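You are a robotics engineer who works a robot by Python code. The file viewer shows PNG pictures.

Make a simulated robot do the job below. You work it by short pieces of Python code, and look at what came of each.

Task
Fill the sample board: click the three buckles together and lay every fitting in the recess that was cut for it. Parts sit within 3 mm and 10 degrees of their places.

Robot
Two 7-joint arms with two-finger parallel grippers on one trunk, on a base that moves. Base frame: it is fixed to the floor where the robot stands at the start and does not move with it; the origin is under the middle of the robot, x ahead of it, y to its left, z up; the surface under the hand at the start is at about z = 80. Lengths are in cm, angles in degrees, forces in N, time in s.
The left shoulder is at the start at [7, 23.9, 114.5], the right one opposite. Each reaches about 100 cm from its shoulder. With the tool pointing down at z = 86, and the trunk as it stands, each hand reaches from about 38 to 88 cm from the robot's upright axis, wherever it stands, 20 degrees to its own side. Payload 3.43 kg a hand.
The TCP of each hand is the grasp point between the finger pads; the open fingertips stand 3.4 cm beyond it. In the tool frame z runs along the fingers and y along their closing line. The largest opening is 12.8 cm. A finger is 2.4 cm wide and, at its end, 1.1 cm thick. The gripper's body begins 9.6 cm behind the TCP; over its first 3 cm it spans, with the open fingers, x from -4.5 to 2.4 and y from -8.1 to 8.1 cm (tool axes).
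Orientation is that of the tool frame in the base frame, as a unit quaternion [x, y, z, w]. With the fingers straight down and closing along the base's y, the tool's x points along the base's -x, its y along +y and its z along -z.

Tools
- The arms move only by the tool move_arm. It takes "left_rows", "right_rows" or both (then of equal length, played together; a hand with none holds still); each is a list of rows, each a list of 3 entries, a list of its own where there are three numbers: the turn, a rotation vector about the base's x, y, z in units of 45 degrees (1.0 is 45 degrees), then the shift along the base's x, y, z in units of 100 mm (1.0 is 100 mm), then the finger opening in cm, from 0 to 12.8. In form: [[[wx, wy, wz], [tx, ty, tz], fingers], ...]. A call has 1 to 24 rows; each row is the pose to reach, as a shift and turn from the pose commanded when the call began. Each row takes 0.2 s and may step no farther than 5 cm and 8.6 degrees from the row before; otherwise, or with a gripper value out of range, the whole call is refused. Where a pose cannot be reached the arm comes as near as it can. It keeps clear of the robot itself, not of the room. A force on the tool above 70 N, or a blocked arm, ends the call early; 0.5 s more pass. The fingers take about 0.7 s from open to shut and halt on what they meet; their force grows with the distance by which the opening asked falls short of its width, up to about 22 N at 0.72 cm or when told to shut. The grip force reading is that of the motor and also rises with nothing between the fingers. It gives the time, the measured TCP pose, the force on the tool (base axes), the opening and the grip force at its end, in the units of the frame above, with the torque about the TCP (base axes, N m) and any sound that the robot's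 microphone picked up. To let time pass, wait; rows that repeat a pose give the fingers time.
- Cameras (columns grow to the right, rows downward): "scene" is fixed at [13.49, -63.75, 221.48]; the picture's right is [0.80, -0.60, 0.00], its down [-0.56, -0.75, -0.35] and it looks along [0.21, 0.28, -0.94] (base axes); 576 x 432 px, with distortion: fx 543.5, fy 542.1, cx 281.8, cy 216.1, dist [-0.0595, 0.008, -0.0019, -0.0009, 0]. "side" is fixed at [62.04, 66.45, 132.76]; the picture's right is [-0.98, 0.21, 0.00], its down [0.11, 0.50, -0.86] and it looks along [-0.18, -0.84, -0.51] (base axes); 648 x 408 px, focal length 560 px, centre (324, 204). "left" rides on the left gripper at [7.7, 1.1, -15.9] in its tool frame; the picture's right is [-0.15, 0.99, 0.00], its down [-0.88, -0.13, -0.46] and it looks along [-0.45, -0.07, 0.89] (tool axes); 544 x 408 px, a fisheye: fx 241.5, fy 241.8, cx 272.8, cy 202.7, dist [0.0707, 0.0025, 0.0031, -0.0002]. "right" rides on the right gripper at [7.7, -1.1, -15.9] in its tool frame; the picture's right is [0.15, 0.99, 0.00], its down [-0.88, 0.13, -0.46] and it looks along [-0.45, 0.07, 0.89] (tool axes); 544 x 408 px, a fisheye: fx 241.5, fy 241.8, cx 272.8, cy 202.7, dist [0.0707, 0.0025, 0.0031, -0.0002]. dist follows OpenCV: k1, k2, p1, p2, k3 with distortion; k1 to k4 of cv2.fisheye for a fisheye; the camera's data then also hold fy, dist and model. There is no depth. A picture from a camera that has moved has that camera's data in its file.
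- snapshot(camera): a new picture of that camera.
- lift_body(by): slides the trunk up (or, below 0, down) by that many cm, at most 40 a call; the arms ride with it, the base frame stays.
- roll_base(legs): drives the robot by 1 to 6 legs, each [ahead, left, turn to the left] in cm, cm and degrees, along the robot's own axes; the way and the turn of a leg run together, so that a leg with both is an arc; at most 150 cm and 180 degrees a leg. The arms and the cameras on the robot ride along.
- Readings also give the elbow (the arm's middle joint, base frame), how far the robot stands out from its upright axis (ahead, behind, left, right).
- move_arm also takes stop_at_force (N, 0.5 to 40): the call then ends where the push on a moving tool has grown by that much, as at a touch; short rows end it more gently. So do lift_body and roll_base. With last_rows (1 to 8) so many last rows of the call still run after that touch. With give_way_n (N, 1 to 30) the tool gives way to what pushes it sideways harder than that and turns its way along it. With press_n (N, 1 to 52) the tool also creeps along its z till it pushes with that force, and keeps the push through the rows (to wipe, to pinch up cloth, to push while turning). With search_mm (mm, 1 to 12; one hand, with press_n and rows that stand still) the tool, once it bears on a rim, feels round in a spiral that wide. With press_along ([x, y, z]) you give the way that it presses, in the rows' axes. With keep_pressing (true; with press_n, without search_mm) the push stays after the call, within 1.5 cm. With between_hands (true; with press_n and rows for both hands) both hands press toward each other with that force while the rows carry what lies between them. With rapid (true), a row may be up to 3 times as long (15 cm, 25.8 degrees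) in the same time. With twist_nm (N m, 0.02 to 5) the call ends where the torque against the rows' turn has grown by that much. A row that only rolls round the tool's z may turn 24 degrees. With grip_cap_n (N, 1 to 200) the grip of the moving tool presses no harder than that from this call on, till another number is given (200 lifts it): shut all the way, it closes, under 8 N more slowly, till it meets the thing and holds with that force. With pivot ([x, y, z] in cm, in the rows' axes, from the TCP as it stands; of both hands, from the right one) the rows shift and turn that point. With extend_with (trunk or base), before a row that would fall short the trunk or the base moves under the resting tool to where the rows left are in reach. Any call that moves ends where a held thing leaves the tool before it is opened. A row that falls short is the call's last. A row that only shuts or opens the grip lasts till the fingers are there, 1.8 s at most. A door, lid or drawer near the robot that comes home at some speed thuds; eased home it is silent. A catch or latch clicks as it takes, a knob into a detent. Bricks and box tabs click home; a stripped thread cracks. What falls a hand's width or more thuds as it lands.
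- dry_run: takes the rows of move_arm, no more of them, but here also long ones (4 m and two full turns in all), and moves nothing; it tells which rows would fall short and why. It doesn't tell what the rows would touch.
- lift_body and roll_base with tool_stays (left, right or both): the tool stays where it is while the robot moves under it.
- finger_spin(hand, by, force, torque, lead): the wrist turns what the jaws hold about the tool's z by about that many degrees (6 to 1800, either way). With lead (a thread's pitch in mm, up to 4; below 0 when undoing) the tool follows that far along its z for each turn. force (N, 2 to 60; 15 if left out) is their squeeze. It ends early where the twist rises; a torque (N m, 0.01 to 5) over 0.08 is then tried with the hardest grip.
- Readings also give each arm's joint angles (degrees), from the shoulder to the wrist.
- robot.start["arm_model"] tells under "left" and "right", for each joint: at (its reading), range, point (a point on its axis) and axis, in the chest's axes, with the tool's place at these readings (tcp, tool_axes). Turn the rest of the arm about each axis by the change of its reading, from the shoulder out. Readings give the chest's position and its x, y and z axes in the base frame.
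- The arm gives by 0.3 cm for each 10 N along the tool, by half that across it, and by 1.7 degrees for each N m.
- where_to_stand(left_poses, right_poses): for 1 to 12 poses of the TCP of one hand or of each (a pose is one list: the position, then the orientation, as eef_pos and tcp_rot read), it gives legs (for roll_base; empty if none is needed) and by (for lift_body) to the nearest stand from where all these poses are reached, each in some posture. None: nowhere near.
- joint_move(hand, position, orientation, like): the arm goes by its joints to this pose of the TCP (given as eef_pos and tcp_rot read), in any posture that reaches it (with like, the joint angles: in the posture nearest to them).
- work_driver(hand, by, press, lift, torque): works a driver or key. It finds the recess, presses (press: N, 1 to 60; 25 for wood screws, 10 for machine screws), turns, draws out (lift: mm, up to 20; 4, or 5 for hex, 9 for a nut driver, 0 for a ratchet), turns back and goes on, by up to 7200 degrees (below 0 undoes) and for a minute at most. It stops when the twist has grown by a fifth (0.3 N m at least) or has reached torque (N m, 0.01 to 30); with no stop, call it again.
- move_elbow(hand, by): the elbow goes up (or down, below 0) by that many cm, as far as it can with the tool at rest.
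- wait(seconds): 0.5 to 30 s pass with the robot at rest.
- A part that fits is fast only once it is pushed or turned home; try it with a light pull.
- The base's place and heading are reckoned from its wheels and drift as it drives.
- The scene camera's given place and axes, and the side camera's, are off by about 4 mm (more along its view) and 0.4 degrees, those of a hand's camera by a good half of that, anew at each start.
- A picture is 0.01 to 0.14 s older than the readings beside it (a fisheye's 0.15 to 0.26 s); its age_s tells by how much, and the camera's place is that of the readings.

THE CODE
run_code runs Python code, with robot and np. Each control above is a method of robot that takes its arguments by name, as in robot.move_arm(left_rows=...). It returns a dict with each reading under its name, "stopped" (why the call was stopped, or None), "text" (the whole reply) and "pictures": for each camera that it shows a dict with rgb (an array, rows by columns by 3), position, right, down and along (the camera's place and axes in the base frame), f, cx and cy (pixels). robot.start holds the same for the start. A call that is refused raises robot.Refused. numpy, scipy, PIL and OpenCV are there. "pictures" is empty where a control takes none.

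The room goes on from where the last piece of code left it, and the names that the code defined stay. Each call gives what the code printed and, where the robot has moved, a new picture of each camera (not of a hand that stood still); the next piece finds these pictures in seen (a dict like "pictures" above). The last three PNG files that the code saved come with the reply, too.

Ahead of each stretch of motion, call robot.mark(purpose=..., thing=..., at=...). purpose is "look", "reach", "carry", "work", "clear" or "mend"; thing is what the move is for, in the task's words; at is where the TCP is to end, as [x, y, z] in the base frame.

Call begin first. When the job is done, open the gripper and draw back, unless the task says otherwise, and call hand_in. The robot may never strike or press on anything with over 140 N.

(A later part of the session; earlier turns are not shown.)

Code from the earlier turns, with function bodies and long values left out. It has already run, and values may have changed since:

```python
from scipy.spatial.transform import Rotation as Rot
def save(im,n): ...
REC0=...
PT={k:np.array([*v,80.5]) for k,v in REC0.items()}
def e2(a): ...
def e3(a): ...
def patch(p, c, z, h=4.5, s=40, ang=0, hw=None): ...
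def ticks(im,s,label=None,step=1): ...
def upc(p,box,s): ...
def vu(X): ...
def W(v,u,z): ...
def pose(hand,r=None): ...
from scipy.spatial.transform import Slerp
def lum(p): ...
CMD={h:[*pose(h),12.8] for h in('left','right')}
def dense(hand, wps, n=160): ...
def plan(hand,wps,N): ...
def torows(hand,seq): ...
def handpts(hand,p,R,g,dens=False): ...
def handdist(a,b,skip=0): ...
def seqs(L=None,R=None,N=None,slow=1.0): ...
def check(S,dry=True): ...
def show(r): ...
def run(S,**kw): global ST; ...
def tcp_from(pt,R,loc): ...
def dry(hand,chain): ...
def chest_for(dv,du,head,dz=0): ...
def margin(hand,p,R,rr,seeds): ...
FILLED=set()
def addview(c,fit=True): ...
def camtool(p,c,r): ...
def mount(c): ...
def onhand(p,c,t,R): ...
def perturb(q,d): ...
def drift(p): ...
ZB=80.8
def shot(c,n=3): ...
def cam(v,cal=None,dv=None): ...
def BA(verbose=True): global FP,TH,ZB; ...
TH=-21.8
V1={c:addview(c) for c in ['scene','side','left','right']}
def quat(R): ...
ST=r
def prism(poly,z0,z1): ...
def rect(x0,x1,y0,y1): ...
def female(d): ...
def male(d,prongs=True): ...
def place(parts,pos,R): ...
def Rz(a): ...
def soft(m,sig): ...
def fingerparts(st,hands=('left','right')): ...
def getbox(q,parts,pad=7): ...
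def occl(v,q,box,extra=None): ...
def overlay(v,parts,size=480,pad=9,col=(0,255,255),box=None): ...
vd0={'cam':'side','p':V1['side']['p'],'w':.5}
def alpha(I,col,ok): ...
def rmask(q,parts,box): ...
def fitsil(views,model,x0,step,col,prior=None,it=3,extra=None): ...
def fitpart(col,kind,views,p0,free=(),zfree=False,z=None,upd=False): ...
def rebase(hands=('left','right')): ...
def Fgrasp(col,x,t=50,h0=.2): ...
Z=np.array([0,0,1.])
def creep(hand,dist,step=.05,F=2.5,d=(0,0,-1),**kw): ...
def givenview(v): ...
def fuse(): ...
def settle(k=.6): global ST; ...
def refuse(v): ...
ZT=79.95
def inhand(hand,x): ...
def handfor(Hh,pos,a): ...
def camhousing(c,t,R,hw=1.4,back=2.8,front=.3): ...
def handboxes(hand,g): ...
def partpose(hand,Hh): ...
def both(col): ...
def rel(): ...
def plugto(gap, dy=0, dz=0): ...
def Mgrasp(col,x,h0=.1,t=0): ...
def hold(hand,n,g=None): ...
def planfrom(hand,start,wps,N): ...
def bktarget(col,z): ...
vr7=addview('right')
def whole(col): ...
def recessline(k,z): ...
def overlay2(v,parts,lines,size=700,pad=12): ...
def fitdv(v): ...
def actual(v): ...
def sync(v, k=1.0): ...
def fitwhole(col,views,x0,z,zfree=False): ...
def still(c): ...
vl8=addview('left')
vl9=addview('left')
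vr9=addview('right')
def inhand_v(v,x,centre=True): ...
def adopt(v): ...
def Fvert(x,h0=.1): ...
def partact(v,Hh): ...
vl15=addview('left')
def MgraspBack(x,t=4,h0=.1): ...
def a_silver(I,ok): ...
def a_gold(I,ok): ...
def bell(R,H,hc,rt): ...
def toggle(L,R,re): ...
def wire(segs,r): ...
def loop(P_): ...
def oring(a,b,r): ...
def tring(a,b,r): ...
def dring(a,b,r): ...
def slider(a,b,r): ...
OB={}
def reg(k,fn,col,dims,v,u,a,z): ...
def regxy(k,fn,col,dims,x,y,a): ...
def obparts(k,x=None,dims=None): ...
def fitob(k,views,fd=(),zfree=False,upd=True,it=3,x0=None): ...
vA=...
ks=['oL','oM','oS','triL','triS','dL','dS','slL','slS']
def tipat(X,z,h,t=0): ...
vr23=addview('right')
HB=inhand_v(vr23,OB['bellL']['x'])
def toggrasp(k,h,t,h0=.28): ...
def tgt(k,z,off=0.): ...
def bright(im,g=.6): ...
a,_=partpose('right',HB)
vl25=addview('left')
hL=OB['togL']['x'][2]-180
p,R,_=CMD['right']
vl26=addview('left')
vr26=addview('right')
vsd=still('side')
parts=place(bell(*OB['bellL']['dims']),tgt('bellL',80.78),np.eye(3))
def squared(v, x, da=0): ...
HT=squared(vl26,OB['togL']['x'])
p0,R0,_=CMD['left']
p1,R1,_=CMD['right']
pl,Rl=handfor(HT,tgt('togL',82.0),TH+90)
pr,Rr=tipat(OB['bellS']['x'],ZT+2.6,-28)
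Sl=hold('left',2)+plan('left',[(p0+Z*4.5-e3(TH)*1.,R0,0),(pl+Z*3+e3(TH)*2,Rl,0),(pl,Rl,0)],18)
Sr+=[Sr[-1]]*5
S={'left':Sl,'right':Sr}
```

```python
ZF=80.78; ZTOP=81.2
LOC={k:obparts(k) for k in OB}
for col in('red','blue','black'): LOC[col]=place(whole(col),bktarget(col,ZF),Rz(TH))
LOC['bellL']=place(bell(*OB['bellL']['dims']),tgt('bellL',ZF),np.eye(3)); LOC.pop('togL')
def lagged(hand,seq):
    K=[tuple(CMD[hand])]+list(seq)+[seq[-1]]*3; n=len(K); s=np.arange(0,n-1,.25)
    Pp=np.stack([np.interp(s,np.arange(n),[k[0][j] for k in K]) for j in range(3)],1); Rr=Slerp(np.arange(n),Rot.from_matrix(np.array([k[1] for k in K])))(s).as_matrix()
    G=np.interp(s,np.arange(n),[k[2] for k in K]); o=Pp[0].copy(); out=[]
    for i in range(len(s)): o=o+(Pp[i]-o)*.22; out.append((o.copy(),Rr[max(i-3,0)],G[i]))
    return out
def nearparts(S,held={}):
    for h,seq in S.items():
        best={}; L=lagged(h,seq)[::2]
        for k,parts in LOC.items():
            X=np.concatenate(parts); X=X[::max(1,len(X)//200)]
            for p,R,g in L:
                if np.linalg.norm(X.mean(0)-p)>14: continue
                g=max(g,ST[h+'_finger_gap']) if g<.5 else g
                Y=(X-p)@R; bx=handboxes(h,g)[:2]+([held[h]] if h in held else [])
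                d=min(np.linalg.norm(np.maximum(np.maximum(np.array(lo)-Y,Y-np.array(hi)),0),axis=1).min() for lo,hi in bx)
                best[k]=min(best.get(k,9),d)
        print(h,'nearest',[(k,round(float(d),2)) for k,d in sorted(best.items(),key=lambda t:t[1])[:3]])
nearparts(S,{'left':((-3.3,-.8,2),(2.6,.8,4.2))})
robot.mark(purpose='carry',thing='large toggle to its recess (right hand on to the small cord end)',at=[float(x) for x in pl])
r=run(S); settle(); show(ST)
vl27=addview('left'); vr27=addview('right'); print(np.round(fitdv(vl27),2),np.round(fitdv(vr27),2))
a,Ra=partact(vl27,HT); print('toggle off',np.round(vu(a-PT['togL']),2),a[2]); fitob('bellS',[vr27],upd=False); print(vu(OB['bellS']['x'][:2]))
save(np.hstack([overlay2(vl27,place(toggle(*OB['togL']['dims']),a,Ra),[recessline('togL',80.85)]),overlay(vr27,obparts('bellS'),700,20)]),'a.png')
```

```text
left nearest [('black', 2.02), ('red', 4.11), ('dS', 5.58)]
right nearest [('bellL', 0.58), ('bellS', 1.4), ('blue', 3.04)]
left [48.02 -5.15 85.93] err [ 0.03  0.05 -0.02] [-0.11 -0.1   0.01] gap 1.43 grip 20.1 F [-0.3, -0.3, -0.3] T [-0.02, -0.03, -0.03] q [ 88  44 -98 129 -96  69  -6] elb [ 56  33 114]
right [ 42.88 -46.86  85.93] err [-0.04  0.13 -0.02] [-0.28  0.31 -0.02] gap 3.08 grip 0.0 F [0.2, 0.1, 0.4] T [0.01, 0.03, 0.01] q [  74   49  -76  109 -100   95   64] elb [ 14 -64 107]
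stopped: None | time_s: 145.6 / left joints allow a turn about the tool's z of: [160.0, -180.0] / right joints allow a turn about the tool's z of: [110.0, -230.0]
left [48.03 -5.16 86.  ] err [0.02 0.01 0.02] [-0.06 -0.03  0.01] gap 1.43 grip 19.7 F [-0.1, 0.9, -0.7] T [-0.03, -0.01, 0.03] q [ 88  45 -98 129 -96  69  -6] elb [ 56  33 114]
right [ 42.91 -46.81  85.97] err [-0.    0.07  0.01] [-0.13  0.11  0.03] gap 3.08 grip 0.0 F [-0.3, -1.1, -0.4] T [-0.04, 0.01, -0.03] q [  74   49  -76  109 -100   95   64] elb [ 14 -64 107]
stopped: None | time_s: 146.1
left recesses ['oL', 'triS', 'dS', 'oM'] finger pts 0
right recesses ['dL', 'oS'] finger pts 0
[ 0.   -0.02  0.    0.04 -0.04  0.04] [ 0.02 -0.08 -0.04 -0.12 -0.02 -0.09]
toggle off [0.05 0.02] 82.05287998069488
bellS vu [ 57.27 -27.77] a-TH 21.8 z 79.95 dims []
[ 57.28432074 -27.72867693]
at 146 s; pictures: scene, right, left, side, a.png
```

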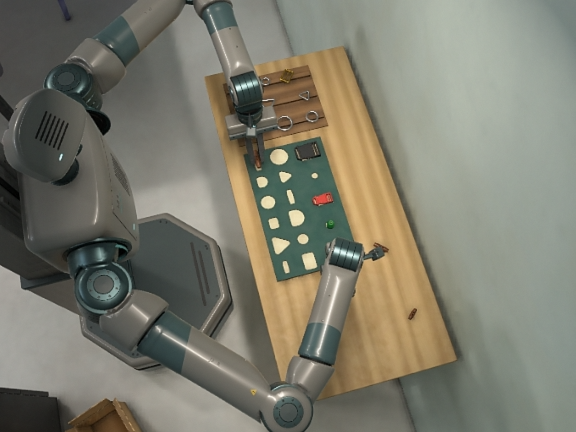

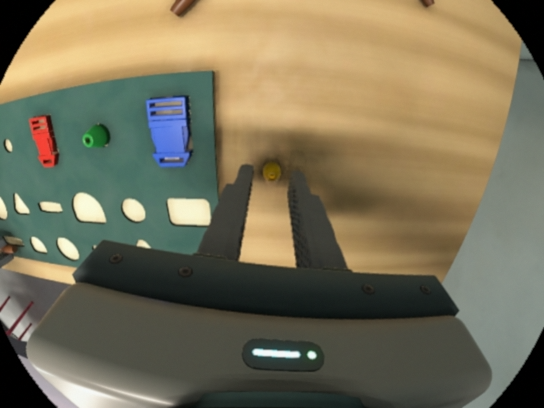

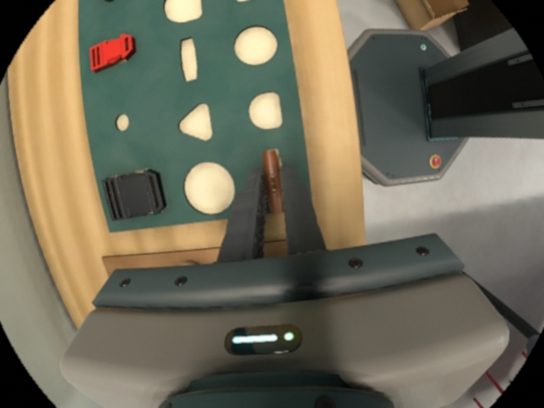

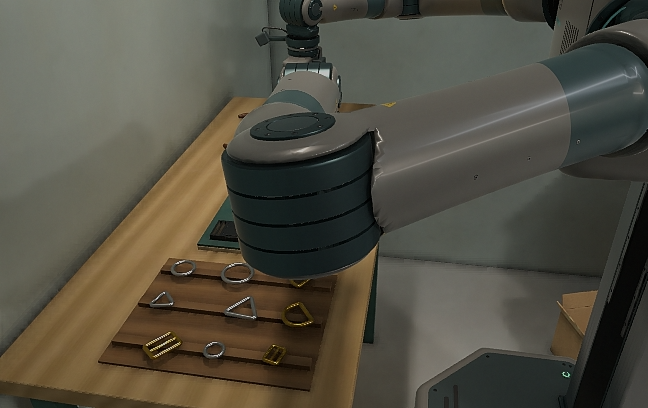

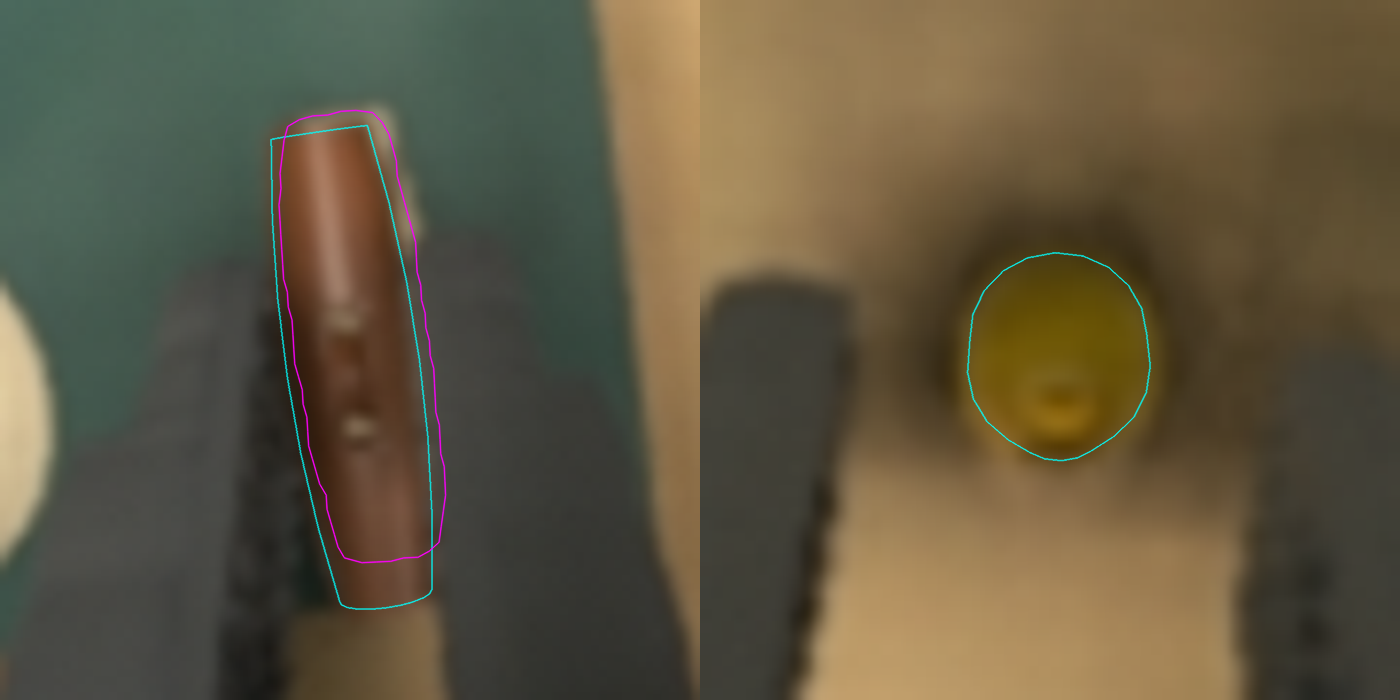

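```python
sync(vl27); sync(vr27)
OB['bellS']['x'][:2]=W(57.28,-27.75,0)[:2]
pl,Rl=handfor(HT,tgt('togL',81.3),TH+90); pr,Rr=tipat(OB['bellS']['x'],ZT+.36,-28)
robot.mark(purpose='carry',thing='large toggle into its recess',at=[float(x) for x in pl-Z*.4])
r=run(seqs(L=[(pl,Rl,0)],R=[(pr,Rr,2.6)],N=6))
r=creep('left',.8,.08,2.5)
fuse(); a,_=partpose('left',HT); print('toggle',np.round(vu(a-PT['togL']),2),a[2]); t,R_=pose('left'); print('corner z',(t+R_@np.array([-1.2,0,3.4]))[2])
p,R,_=CMD['left']; pr,Rr,_=CMD['right']
if a[2]<81.08:
    robot.mark(purpose='clear',thing='large toggle (right hand grips the small cord end)',at=[float(x) for x in p])
    r=run({'left':[(p+Z*.04,R,g) for g in(1.55,1.8,2.3,2.7,2.7)],'right':[(pr,Rr,g) for g in(2.2,1.9,0,0,0)]})
    settle(); FILLED.add('togL')
vl28=addview('left'); fitdv(vl28); vr28=addview('right'); fitdv(vr28); vl28['off']=vr28['off']=True
fitob('bellS',[vr28]); HB=list(inhand_v(vr28,OB['bellS']['x'])); print(HB[0])
LOC['togL']=place(toggle(*OB['togL']['dims']),tgt('togL',ZF),Rz(TH+90))
save(np.hstack([overlay2(vl28,LOC['togL'],[recessline('togL',80.85)]),overlay(vr28,obparts('bellS'),700,20)]),'a.png')
```

```text
left [47.95 -5.23 85.25] err [-0.04 -0.03  0.  ] [-0.11 -0.1   0.01] gap 1.43 grip 19.4 F [0.1, 0.4, 0.1] T [-0.02, 0.01, 0.03] q [ 87  44 -99 129 -98  69  -5] elb [ 56  33 113]
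right [ 43.01 -47.05  83.64] err [ 0.1  -0.04 -0.07] [ 0.25  0.06 -0.02] gap 2.69 grip 0.0 F [0.1, -0.7, -0.2] T [-0.03, -0.04, 0.01] q [  72   49  -76  108 -101   93   63] elb [ 13 -64 107]
stopped: None | time_s: 147.6 / left joints allow a turn about the tool's z of: [160.0, -180.0] / right joints allow a turn about the tool's z of: [110.0, -230.0]
left [47.88 -5.21 84.72] err [0. 0. 0.] [0. 0. 0.] gap 1.43 grip 19.7 F [1.0, 0.2, -0.3] T [-0.01, 0.0, -0.02] q [ 86  44 -99 128 -98  69  -5] elb [ 56  33 113]
right [ 43.02 -47.05  83.64] err [ 0.11 -0.04 -0.07] [ 0.22 -0.06  0.09] gap 2.69 grip 0.2 F [0.1, 0.2, 0.3] T [-0.01, -0.01, -0.01] q [  72   49  -76  108 -101   93   63] elb [ 13 -64 107]
stopped: stopped in row 9 (left hand): the force on the tool changed by as much as was asked; the commanded pose now lies on the row's line, as far along as the tool got | time_s: 149.9 / left joints allow a turn about the tool's z of: [160.0, -180.0] / stopped in row 9 (left hand): the force on the tool changed by as much as was asked; the commanded pose now lies on the row's line, as far along as the tool got
toggle [-0.05 -0.  ] 80.81564149960816
corner z 81.17351280298767
left [48.   -5.19 84.84] err [0.12 0.02 0.08] [ 0.25  0.03 -0.02] gap 2.65 grip 0.1 F [-0.7, 0.2, 0.1] T [-0.02, 0.0, -0.02] q [ 86  44 -99 128 -98  69  -6] elb [ 56  33 113]
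right [ 43.02 -47.05  83.63] err [ 0.11 -0.04 -0.08] [ 0.39  0.14 -0.02] gap 1.48 grip 22.1 F [0.1, 0.6, -1.0] T [0.01, 0.02, -0.04] q [  72   49  -76  108 -101   93   63] elb [ 13 -64 107]
stopped: None | time_s: 151.4 / left joints allow a turn about the tool's z of: [160.0, -180.0] / right joints allow a turn about the tool's z of: [110.0, -230.0]
left recesses ['triS', 'dS', 'oM'] finger pts 0
right recesses ['dL', 'oS', 'slL'] finger pts 0
bellS vu [ 57.32 -27.75] a-TH 21.8 z 79.95 dims []
[1.20269096e-03 3.91011018e-02 3.69864231e+00]
at 152 s; pictures: scene, right, left, side, a.png
```

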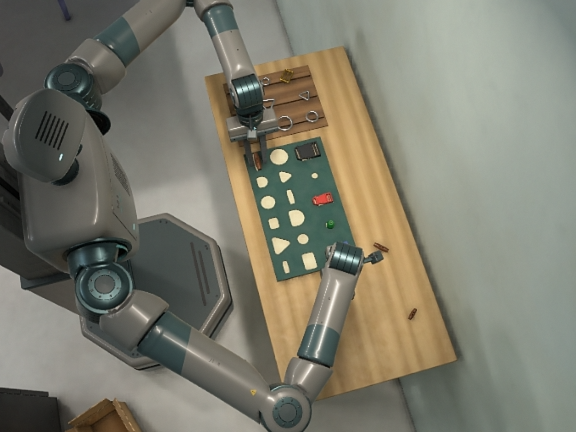

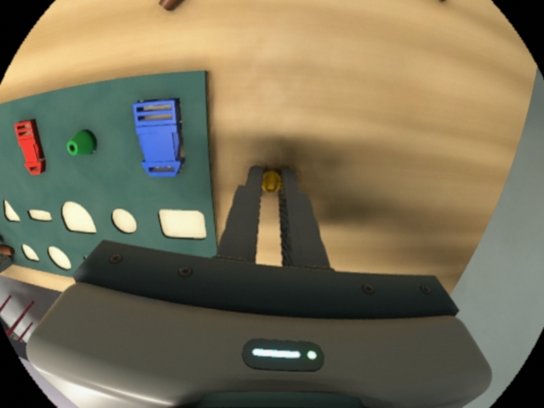

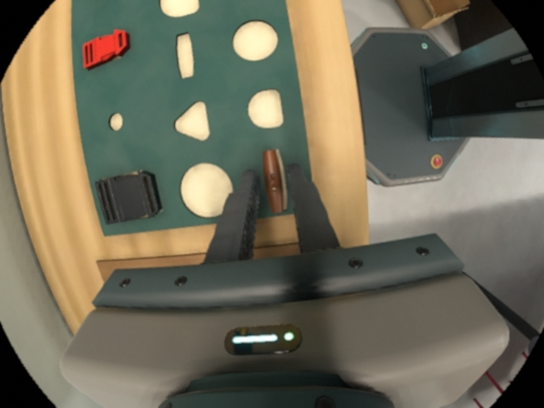

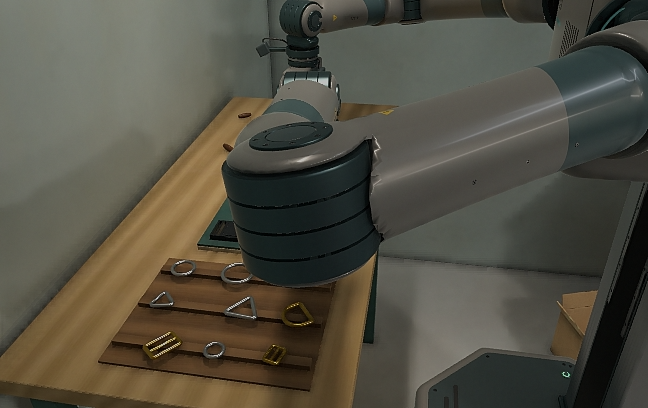

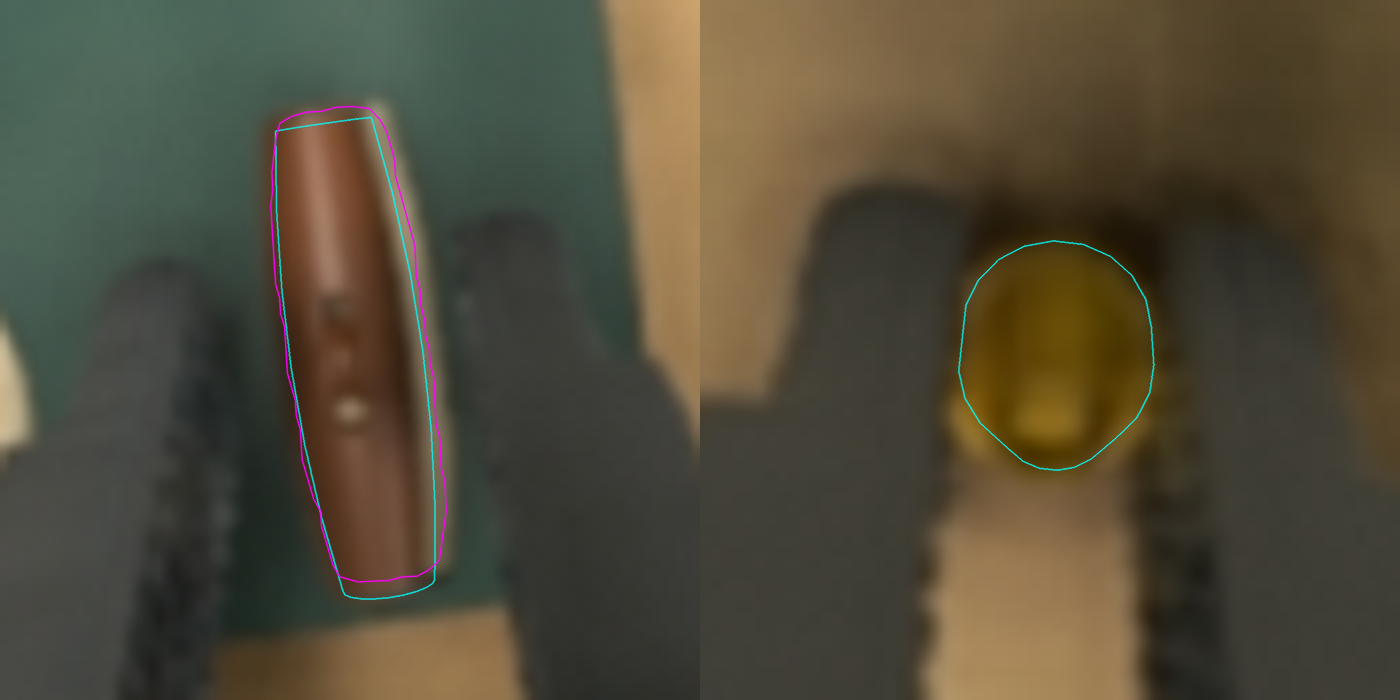

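```python
for v in(vl8,vl9,vr9,vl15,vr7): v['off']=True
BA()
for k in REC0: print(k,np.round(vu(PT[k]),2),end='; ')
ROW=[['bkL','bellS','bkS','bellL','bkM'],['oL','triS','togM','dL','oS','slL'],['togL','dS','oM','slS','triL','togS']]
def gridfit():
    # the recesses stand in straight, evenly spaced rows
    G={}; sym=[k for k in ROW[1]+ROW[2] if k not in('dL','dS','togL')]
    ii=np.array([[1,(ROW[1]+ROW[2]).index(k)%6,(ROW[1]+ROW[2]).index(k)//6] for k in sym],float)
    c=np.linalg.lstsq(ii,np.array([PT[k][:2] for k in sym]),rcond=None)[0]
    for n,k in enumerate(ROW[1]+ROW[2]): G[k]=np.array([*(np.array([1,n%6,n//6])@c),ZB])
    return G
GRID=gridfit(); print('\n',{k:np.round(vu(PT[k]-GRID[k]),2).tolist() for k in GRID})
def tgt(k,z):
    if k in('dL','dS'): X=PT[k]+{'dL':.18,'dS':.10}[k]*e3(TH); X+=((GRID[k]-X)@e3(TH+90))*e3(TH+90)
    else: X=GRID.get(k,PT[k]).copy()
    X[2]=z; return X
def tring(a,rho,r):
    # a: outer inradius, rho: outer corner radius; origin at the centroid
    P_=[]
    for j in range(3):
        c=2*(a-rho)*e2(120*j)
        P_+=[tuple(c+(rho-r)*e2(120*j+t)) for t in(-60,-20,20,60)]
    return wire(loop(P_),r)
OB['oL']['dims']=[4.86,0,.225]; OB['oM']['dims']=[3.68,0,.2]; OB['oS']['dims']=[2.68,0,.18]
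OB['dL']['dims']=[3.68,4.4,.21]; OB['dS']['dims']=[2.63,3.03,.18]; OB['slL']['dims']=[2.95,4.2,.21]; OB['slS']['dims']=[2.18,2.75,.18]
for k,dm,sh in[('triL',[1.58,.45,.21],.67),('triS',[1.16,.4,.18],.46)]:
    OB[k]['fn']=tring; OB[k]['dims']=dm; OB[k]['x'][:2]-=sh*e2(OB[k]['x'][2])
for k in ks:
    OB[k]['x'][3]=81.2
    fitob(k,[V1['left'],vA,vd0],(0,) if k[0]=='o' else (0,1),True)
save(np.vstack([np.hstack([overlay(v,obparts(k),190,4) for k in ks]) for v in(V1['left'],vA,vd0)]),'a.png')
```

```text
scene [-0.05  0.39  0.23 -0.66 -0.03 -0.16] +- [0.4  0.43 0.23 0.16 0.15 0.09]
side [-0.13  0.25 -0.35  0.02 -0.09  0.24] +- [0.3  0.29 0.35 0.17 0.17 0.19]
left [-0.03  0.15 -0.14 -0.17  0.26 -0.01] +- [0.03 0.05 0.05 0.11 0.07 0.07]
right [0.09 0.04 0.27 0.05 0.12 0.36] +- [0.03 0.05 0.05 0.12 0.08 0.07]
TH -21.76 z 80.868 0.049 xy sd [0.038 0.038] FP [-0.03 -0.03  0.05  0.02]
[('s', 16, 0.04), ('s', 10, 0.08), ('l', 16, 0.08), ('r', 6, 0.14), ('l', 1, 0.02), ('l', 4, 0.07), ('r', 5, 0.05), ('l', 4, 0.07), ('l', 3, 0.03), ('r', 2, 0.05), ('l', 7, 0.08), ('r', 6, 0.1), ('l', 2, 0.04), ('r', 1, 0.04), ('l', 2, 0.06), ('l', 1, 0.13), ('r', 1, 0.13), ('r', 1, 0.09), ('l', 4, 0.07), ('r', 2, 0.05)] [0.22, 0.14, 0.15, 0.14, 0.22, 0.21, 0.3, 0.22, 0.2, 0.38, 0.41, 0.15, 0.16, 0.34]
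dv [[-0.02, -0.08, 0.01, -0.09, 0.06, 0.14], [-0.01, -0.06, 0.0, -0.05, 0.02, 0.11], [0.02, 0.0, -0.0, 0.03, -0.03, 0.04], [0.01, -0.02, -0.01, -0.05, -0.01, -0.06]]
bkL [61.2  11.84]; bellS [61.18  4.17]; bkS [61.26 -3.5 ]; bellL [ 61.18 -11.16]; bkM [ 61.25 -18.81]; oL [52.95 12.48]; triS [52.94  6.11]; togM [52.95 -0.3 ]; dL [52.87 -6.68]; oS [ 52.94 -13.07]; slL [ 52.94 -19.44]; togL [46.49 12.45]; dS [46.37  6.12]; oM [46.46 -0.28]; slS [46.44 -6.67]; triL [ 46.44 -13.09]; togS [ 46.46 -19.46]; 
 {'oL': [0.0, -0.01], 'triS': [-0.01, 0.01], 'togM': [0.01, -0.01], 'dL': [-0.08, -0.0], 'oS': [-0.0, -0.0], 'slL': [-0.0, 0.01], 'togL': [0.03, -0.03], 'dS': [-0.08, 0.03], 'oM': [0.0, 0.01], 'slS': [-0.01, 0.01], 'triL': [-0.01, -0.02], 'togS': [0.01, -0.0]}
oL vu [57.16 22.37] a-TH -0.0 z 81.32 dims [4.89]
oM vu [65.63 22.46] a-TH -0.0 z 81.27 dims [3.67]
oS vu [55.39 37.74] a-TH -0.0 z 81.32 dims [2.67]
triL vu [53.99 29.88] a-TH -96.0 z 81.35 dims [1.57 0.49]
triS vu [65.62 29.97] a-TH -76.2 z 81.29 dims [1.15 0.46]
dL vu [46.78 30.04] a-TH 37.6 z 81.21 dims [3.64 4.15]
dS vu [47.91 22.18] a-TH -34.3 z 81.28 dims [2.56 2.85]
slL vu [62.13 38.02] a-TH -37.0 z 81.13 dims [2.88 4.18]
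slS vu [47.83 37.26] a-TH -14.5 z 81.26 dims [2.14 2.71]
at 152 s; pictures: a.png
```

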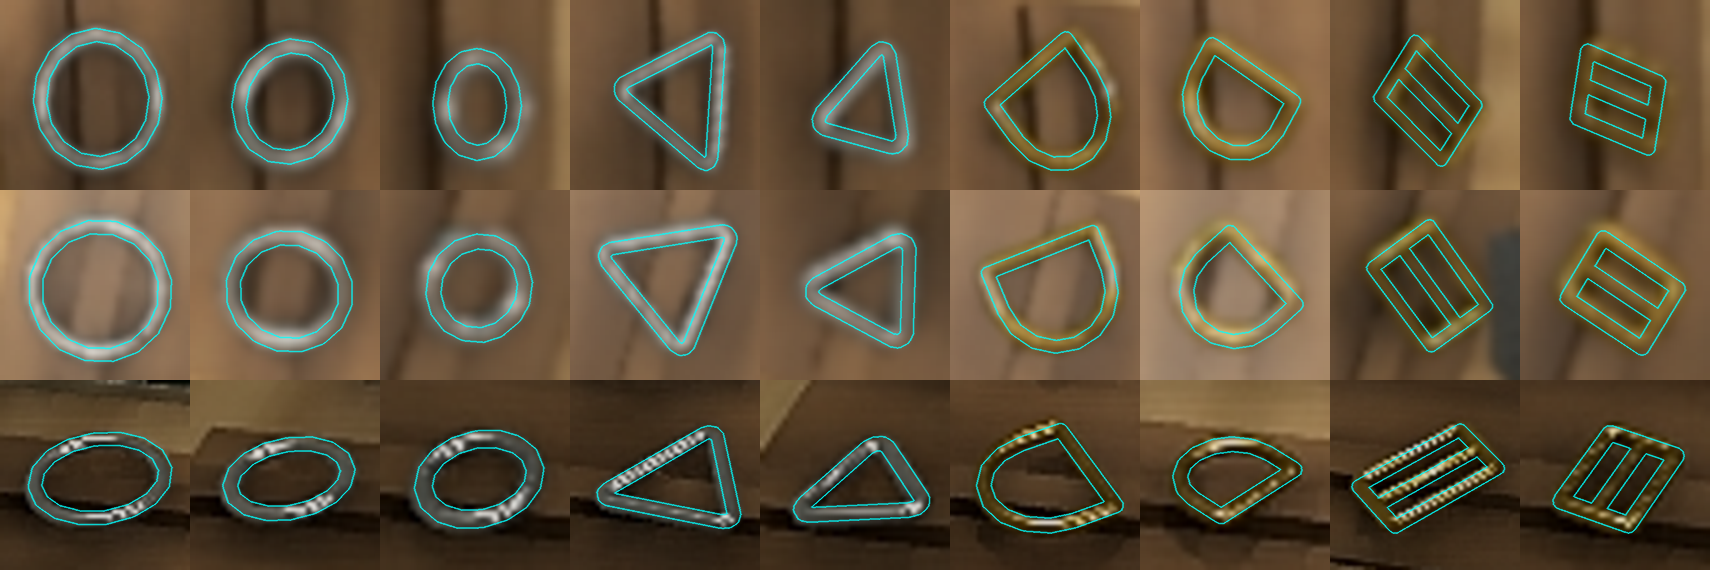

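```python
ZR=81.22
for k in ks: OB[k]['x'][3]=ZR; LOC[k]=obparts(k)
OB['dL']['dims'][1]=4.25; OB['dS']['dims'][1]=2.9
def wrap(a): return (a+180)%360-180
def ringgrasp(k,a=None):
    o=OB[k]; x=o['x']; d=o['dims']
    if k[0]=='o': x[2]=TH if a is None else a
    elif k.startswith('tri'): x[2]=TH+((x[2]-TH+60)%120-60)
    if k.startswith('tri'): c=x[:2]+(d[0]-d[1])/2*e2(x[2]); w=3*d[0]-d[1]
    else: c=x[:2].copy(); w=d[0]
    return c,x[2]-90,w
def ringhover(k,dz=1.7,extra=1.5):
    c,h,w=ringgrasp(k); p,R=tipat(c,ZR+dz,h); return p,R,w+extra
HB[0][1]=0; LOC.pop('bellS')
sync(vl28,.7); sync(vr28,.7)
p0,R0,_=CMD['left']; p1,R1,_=CMD['right']
pl,Rl,gl=ringhover('slS'); pr=tgt('bellS',82.0)-R1@HB[0]
Sl=plan('left',[(p0+Z*3.5,R0,2.7),(pl+Z*1.5,Rl,gl),(pl,Rl,gl)],15); Sl+=[Sl[-1]]*3
Sr=plan('right',[(p1+Z*5.5,R1,0),(pr+Z*3.3,R1,0),(pr,R1,0)],18)
S={'left':Sl,'right':Sr}; check(S); nearparts(S,{'right':((-.8,-.8,2),(.8,.8,3.8))})
robot.mark(purpose='carry',thing='small cord end to its recess (left hand on to the small slider)',at=[float(x) for x in pr])
r=run(S); settle(); show(ST)
vl29=addview('left'); vr29=addview('right'); print(np.round(fitdv(vl29),2),np.round(fitdv(vr29),2))
a,Ra=partact(vr29,HB); print('bell off',np.round(vu(a-PT['bellS']),2),a[2]); fitob('slS',[vl29],(0,1),upd=False)
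save(np.hstack([overlay(vl29,obparts('slS'),700,18),bright(overlay2(vr29,place(bell(*OB['bellS']['dims']),a,Ra),[recessline('bellS',80.85)]),.7)]),'a.png')
```

```text
left rows 18 max v 55.0 min z 81.49 | right rows 18 max v 71.3 min z 80.50 | hands apart 21.7
every row is in reach
left nearest [('togL', 0.52), ('slS', 1.6), ('dL', 2.88)]
right nearest [('bellL', 2.12), ('red', 3.33), ('blue', 3.35)]
left [58.2  16.95 86.18] err [-0.03  0.07 -0.14] [ 0.1   0.31 -0.16] gap 3.66 grip 0.2 F [0.0, 0.3, 0.8] T [-0.04, 0.01, -0.02] q [  91   68 -101  123  -95   82  -49] elb [ 47  49 115]
right [ 58.38 -18.97  85.63] err [ 0.01 -0.15 -0.07] [-0.08 -0.15  0.14] gap 1.52 grip 22.1 F [0.4, -0.3, -0.7] T [-0.01, 0.01, 0.01] q [  77    9  -80   86 -104   97   81] elb [ 35 -44 106]
stopped: None | time_s: 156.7 / left joints allow a turn about the tool's z of: [120.0, -220.0] / right joints allow a turn about the tool's z of: [100.0, -250.0]
left [58.18 16.99 86.2 ] err [-0.02  0.05 -0.05] [ 0.05  0.13 -0.02] gap 3.66 grip 0.0 F [-0.1, -0.4, 1.3] T [0.03, 0.02, -0.01] q [  91   68 -101  123  -95   82  -49] elb [ 47  49 115]
right [ 58.4  -18.92  85.71] err [ 0.01 -0.04  0.  ] [-0.03 -0.1   0.04] gap 1.52 grip 22.1 F [0.1, 0.1, -0.6] T [0.0, -0.03, 0.01] q [  77    9  -80   86 -104   97   81] elb [ 35 -44 106]
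stopped: None | time_s: 157.2
left recesses [] finger pts 0
right recesses ['dL', 'oS'] finger pts 0
[0. 0. 0. 0. 0. 0.] [ 0.01 -0.01  0.   -0.01  0.    0.07]
bell off [ 0.09 -0.08] 82.01336225022938
slS vu [47.73 37.37] a-TH -15.3 z 81.22 dims [2.22 2.48]
at 157 s; pictures: scene, right, left, side, a.png
```

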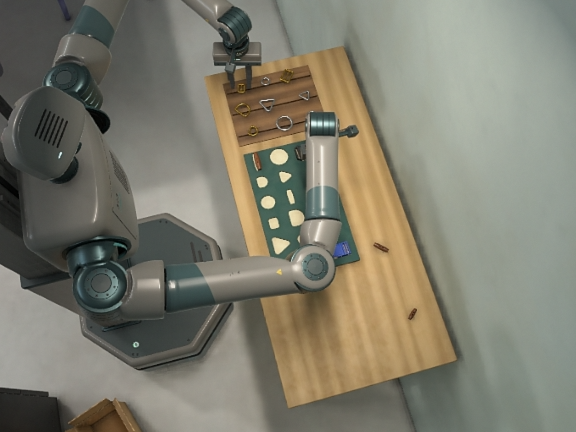

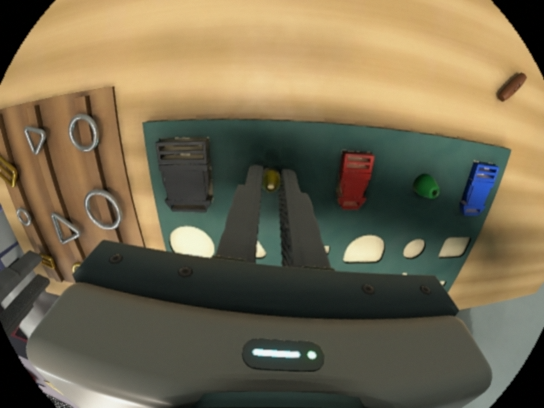

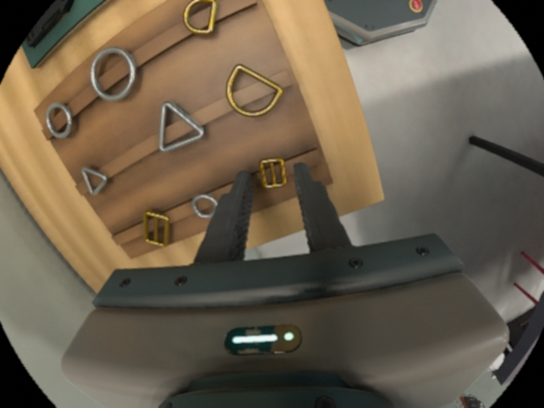

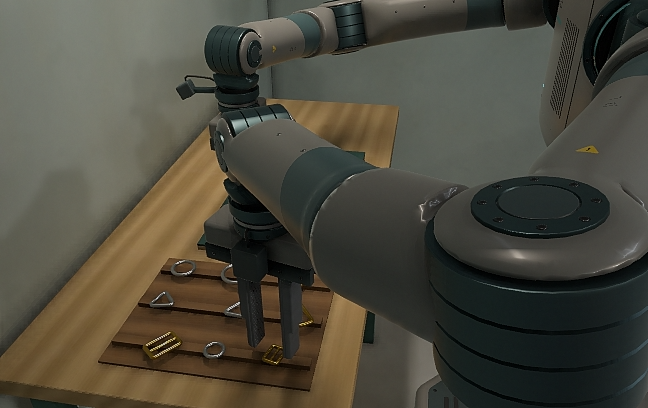

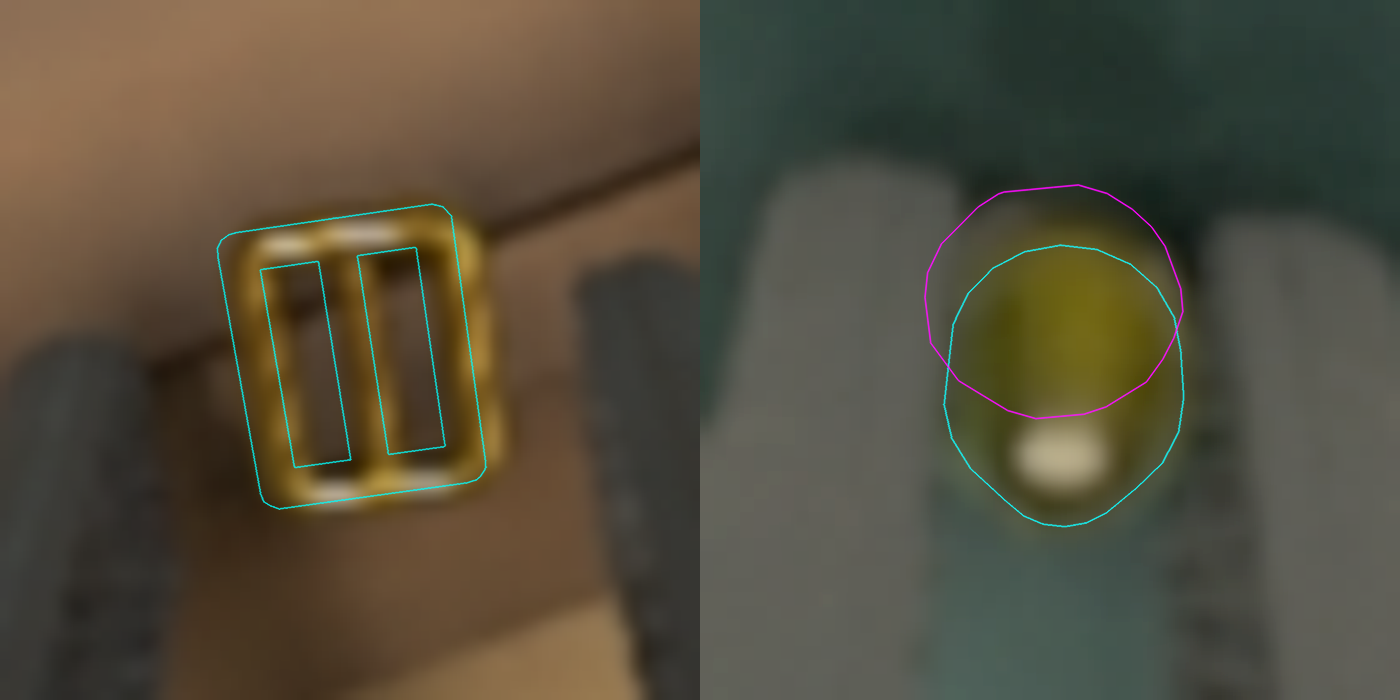

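```python
bx=(250,158,295,203)
save(np.hstack([bright(upc(v['p'],bx,12),.6) for v in(vr28,vr29)]+[bright(upc(vr23['p'],bx,12),.6)]),'a.png')
print(ST['right_finger_gap'],vr28['st']['right_finger_gap'])
```

```text
1.52 1.48
at 157 s; pictures: a.png
```

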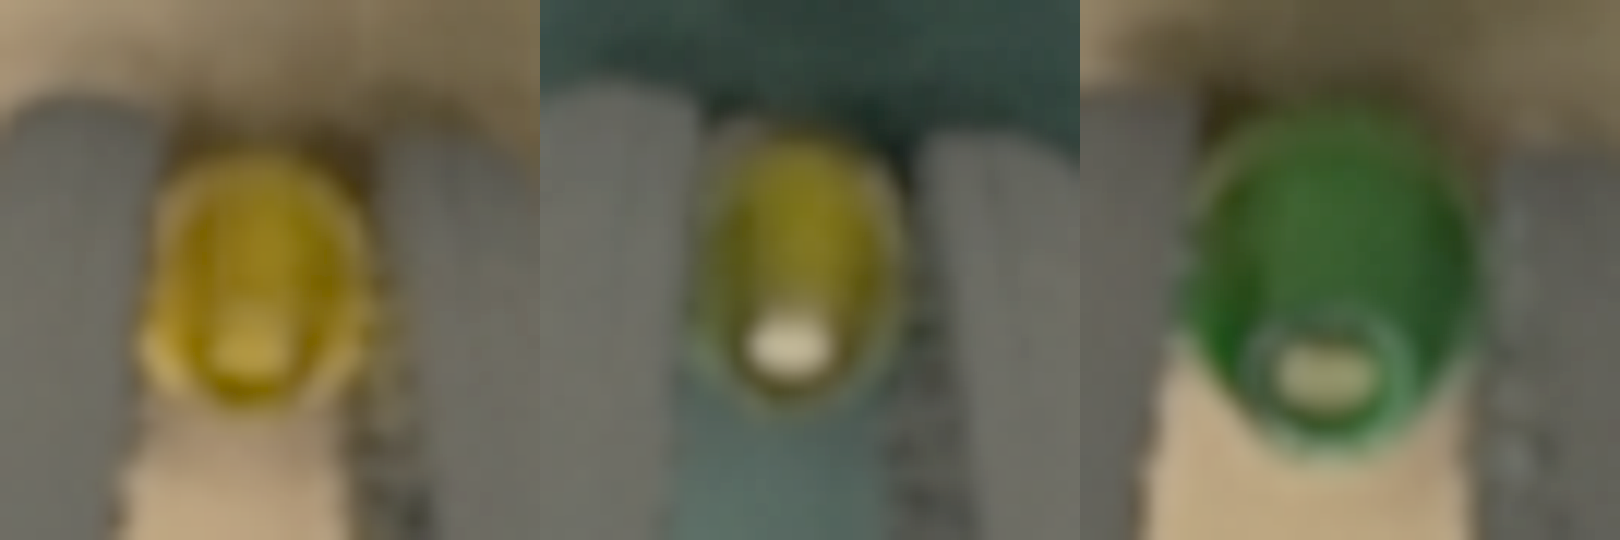

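```python
def a_gold(I,ok): return np.maximum(np.clip(((I[...,1]-I[...,2])/(I[...,0]+15)-.25)/.22,0,1),np.clip((I[...,1]-135)/40,0,1)*np.clip((I[...,1]/I[...,0].clip(1)-.8)/.06,0,1))
for k in('dL','dS','slL','slS'): OB[k]['col']=a_gold
fitob('slS',[vl29],(0,1),upd=False); fitob('slS',[vl29])
sync(vl29,.7); sync(vr29)
c,h,w=ringgrasp('slS'); pl,Rl=tipat(c,ZR+.3,h); R1=CMD['right'][1]; pr=tgt('bellS',81.3)-R1@HB[0]
robot.mark(purpose='carry',thing='small cord end into its recess',at=[float(x) for x in pr-Z*.45])
r=run(seqs(L=[(pl,Rl,w+1.1)],R=[(pr,R1,0)],N=5))
r=creep('right',.8,.08,2.5)
fuse(); a,_=partpose('right',HB); print('bell',np.round(vu(a-PT['bellS']),2),a[2],'tips',pose('right')[0][2]-3.4)
robot.mark(purpose='reach',thing='small slider',at=[float(x) for x in pl-Z*.3])
r=creep('left',.7,.07,2.5); fuse(); print('left tips',pose('left')[0][2]-3.4)
vl30=addview('left'); fitdv(vl30); vl30['off']=True; fitob('slS',[vl30],upd=False)
save(np.hstack([overlay(vl30,obparts('slS'),700,18),upc(shot('side'),(245,320,315,390),10)]),'a.png')
```

```text
slS vu [47.73 37.36] a-TH -16.0 z 81.22 dims [2.21 2.61]
slS vu [47.72 37.36] a-TH -15.9 z 81.22 dims []
left [58.03 16.97 85.  ] err [-0.14 -0.04  0.08] [-0.15  0.05 -0.1 ] gap 3.28 grip 0.1 F [-0.6, -0.5, 0.4] T [-0.02, -0.01, -0.03] q [  90   68 -101  123  -96   80  -51] elb [ 47  48 115]
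right [ 58.25 -18.7   85.02] err [-0.11  0.12  0.02] [ 0.02  0.11 -0.04] gap 1.52 grip 22.2 F [0.8, 0.0, -0.2] T [-0.01, 0.04, -0.01] q [  76    9  -80   86 -104   96   81] elb [ 35 -44 106]
stopped: None | time_s: 159.0 / left joints allow a turn about the tool's z of: [120.0, -220.0] / right joints allow a turn about the tool's z of: [100.0, -250.0]
left [58.04 16.97 85.01] err [-0.13 -0.04  0.09] [-0.05  0.1  -0.1 ] gap 3.28 grip 0.1 F [0.1, -0.2, 0.1] T [0.03, 0.02, -0.01] q [  90   68 -101  123  -96   80  -51] elb [ 47  48 115]
right [ 58.29 -18.74  84.79] err [0. 0. 0.] [0. 0. 0.] gap 1.52 grip 22.4 F [-0.1, -1.2, 0.3] T [0.0, -0.01, -0.01] q [  76    9  -80   86 -105   96   81] elb [ 35 -44 106]
stopped: stopped in row 9 (right hand): the force on the tool changed by as much as was asked; the commanded pose now lies on the row's line, as far along as the tool got | time_s: 161.2 / right joints allow a turn about the tool's z of: [100.0, -250.0] / stopped in row 9 (right hand): the force on the tool changed by as much as was asked; the commanded pose now lies on the row's line, as far along as the tool got
bell [-0.15  0.12] 81.03751875405338 tips 81.33612942663916
left [58.09 16.98 84.55] err [0. 0. 0.] [0. 0. 0.] gap 3.27 grip 0.1 F [0.1, 0.1, 0.7] T [0.02, 0.02, -0.02] q [  89   68 -101  123  -97   80  -50] elb [ 47  49 115]
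right [ 58.28 -18.74  84.79] err [-0.01  0.    0.  ] [0. 0. 0.] gap 1.52 grip 21.8 F [1.6, 0.6, 0.3] T [-0.01, -0.06, -0.02] q [  76    9  -80   86 -105   96   81] elb [ 35 -44 106]
stopped: stopped in row 9 (left hand): the force on the tool changed by as much as was asked; the commanded pose now lies on the row's line, as far along as the tool got | time_s: 163.5 / left joints allow a turn about the tool's z of: [120.0, -220.0] / stopped in row 9 (left hand): the force on the tool changed by as much as was asked; the commanded pose now lies on the row's line, as far along as the tool got
left tips 81.1845147926436
left recesses [] finger pts 0
slS vu [47.77 37.45] a-TH -15.8 z 81.22 dims []
at 164 s; pictures: scene, right, left, side, a.png
```

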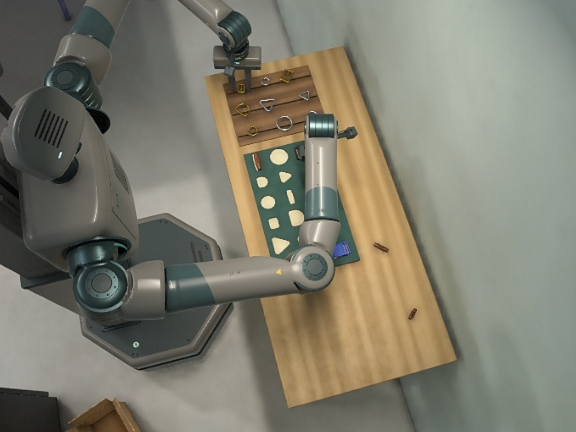

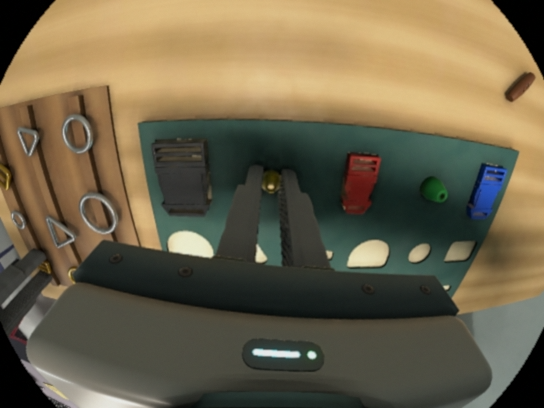

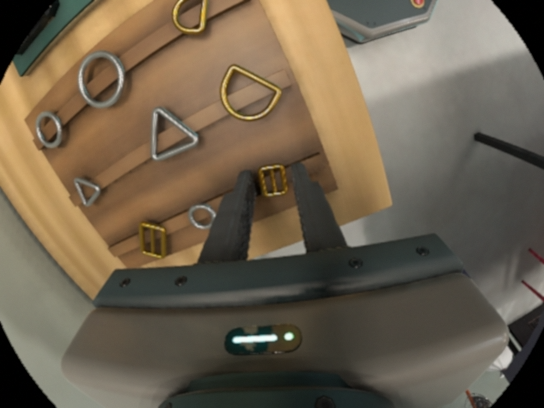

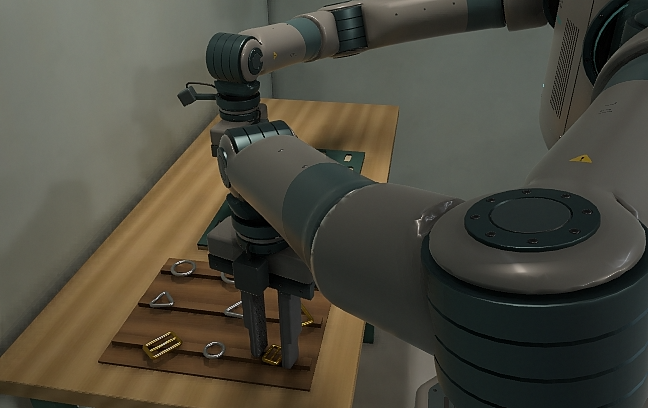

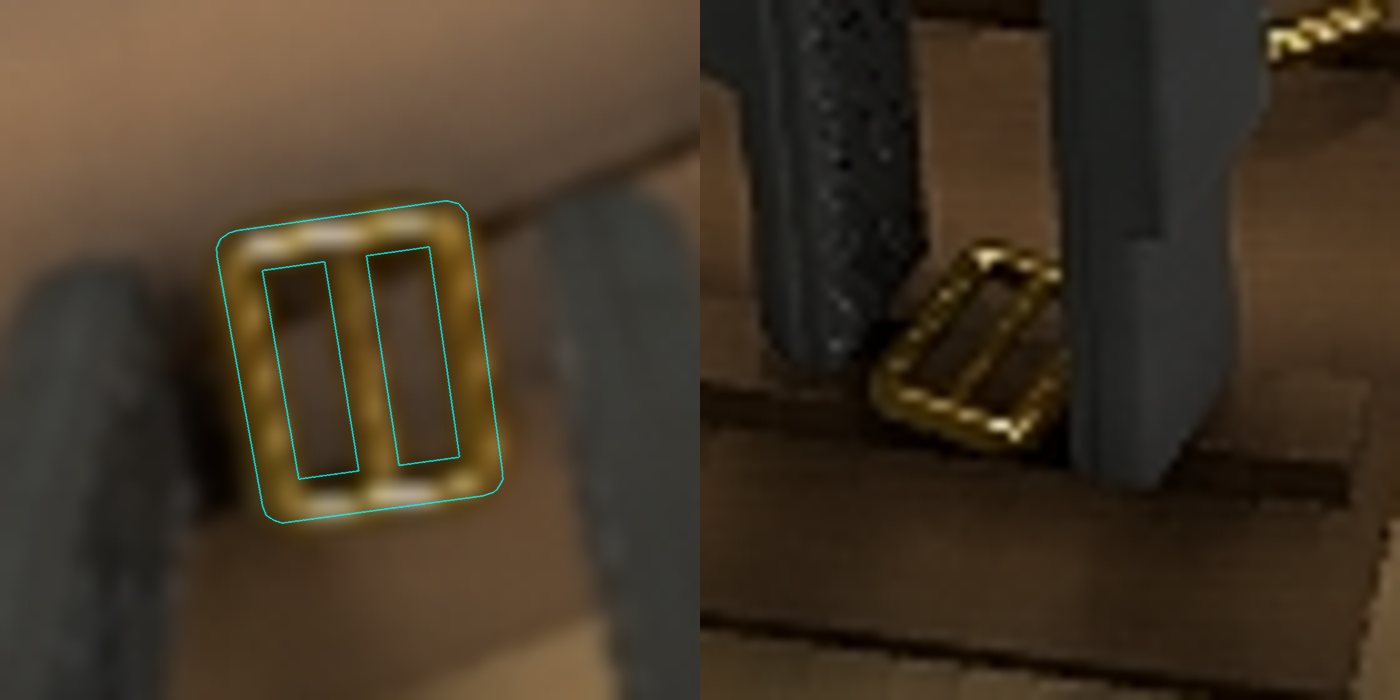

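```python
settle(); print(ST['right_mean force'])
vr30=addview('right'); print(np.round(fitdv(vr30),2)); a,Ra=partact(vr30,HB); print('bell off',np.round(vu(a-PT['bellS']),2),a[2])
save(np.hstack([bright(upc(v['p'],bx,12),.6) for v in(vr29,vr30)]+[bright(overlay2(vr30,place(bell(*OB['bellS']['dims']),a,Ra),[recessline('bellS',81.2)],540),.6)]),'a.png')
q=cam(vr30); save(ticks(patch(q,W(58,3,0),81.2,9,45,TH,17),45,step=1),'b.png')
```

```text
[0.25, -0.74, -0.13]
right recesses ['dL', 'oS'] finger pts 0
[ 0.07 -0.05 -0.04  0.02 -0.1   0.24]
bell off [-0.07  0.09] 81.00370753387959
at 164 s; pictures: scene, side, a.png, b.png
```

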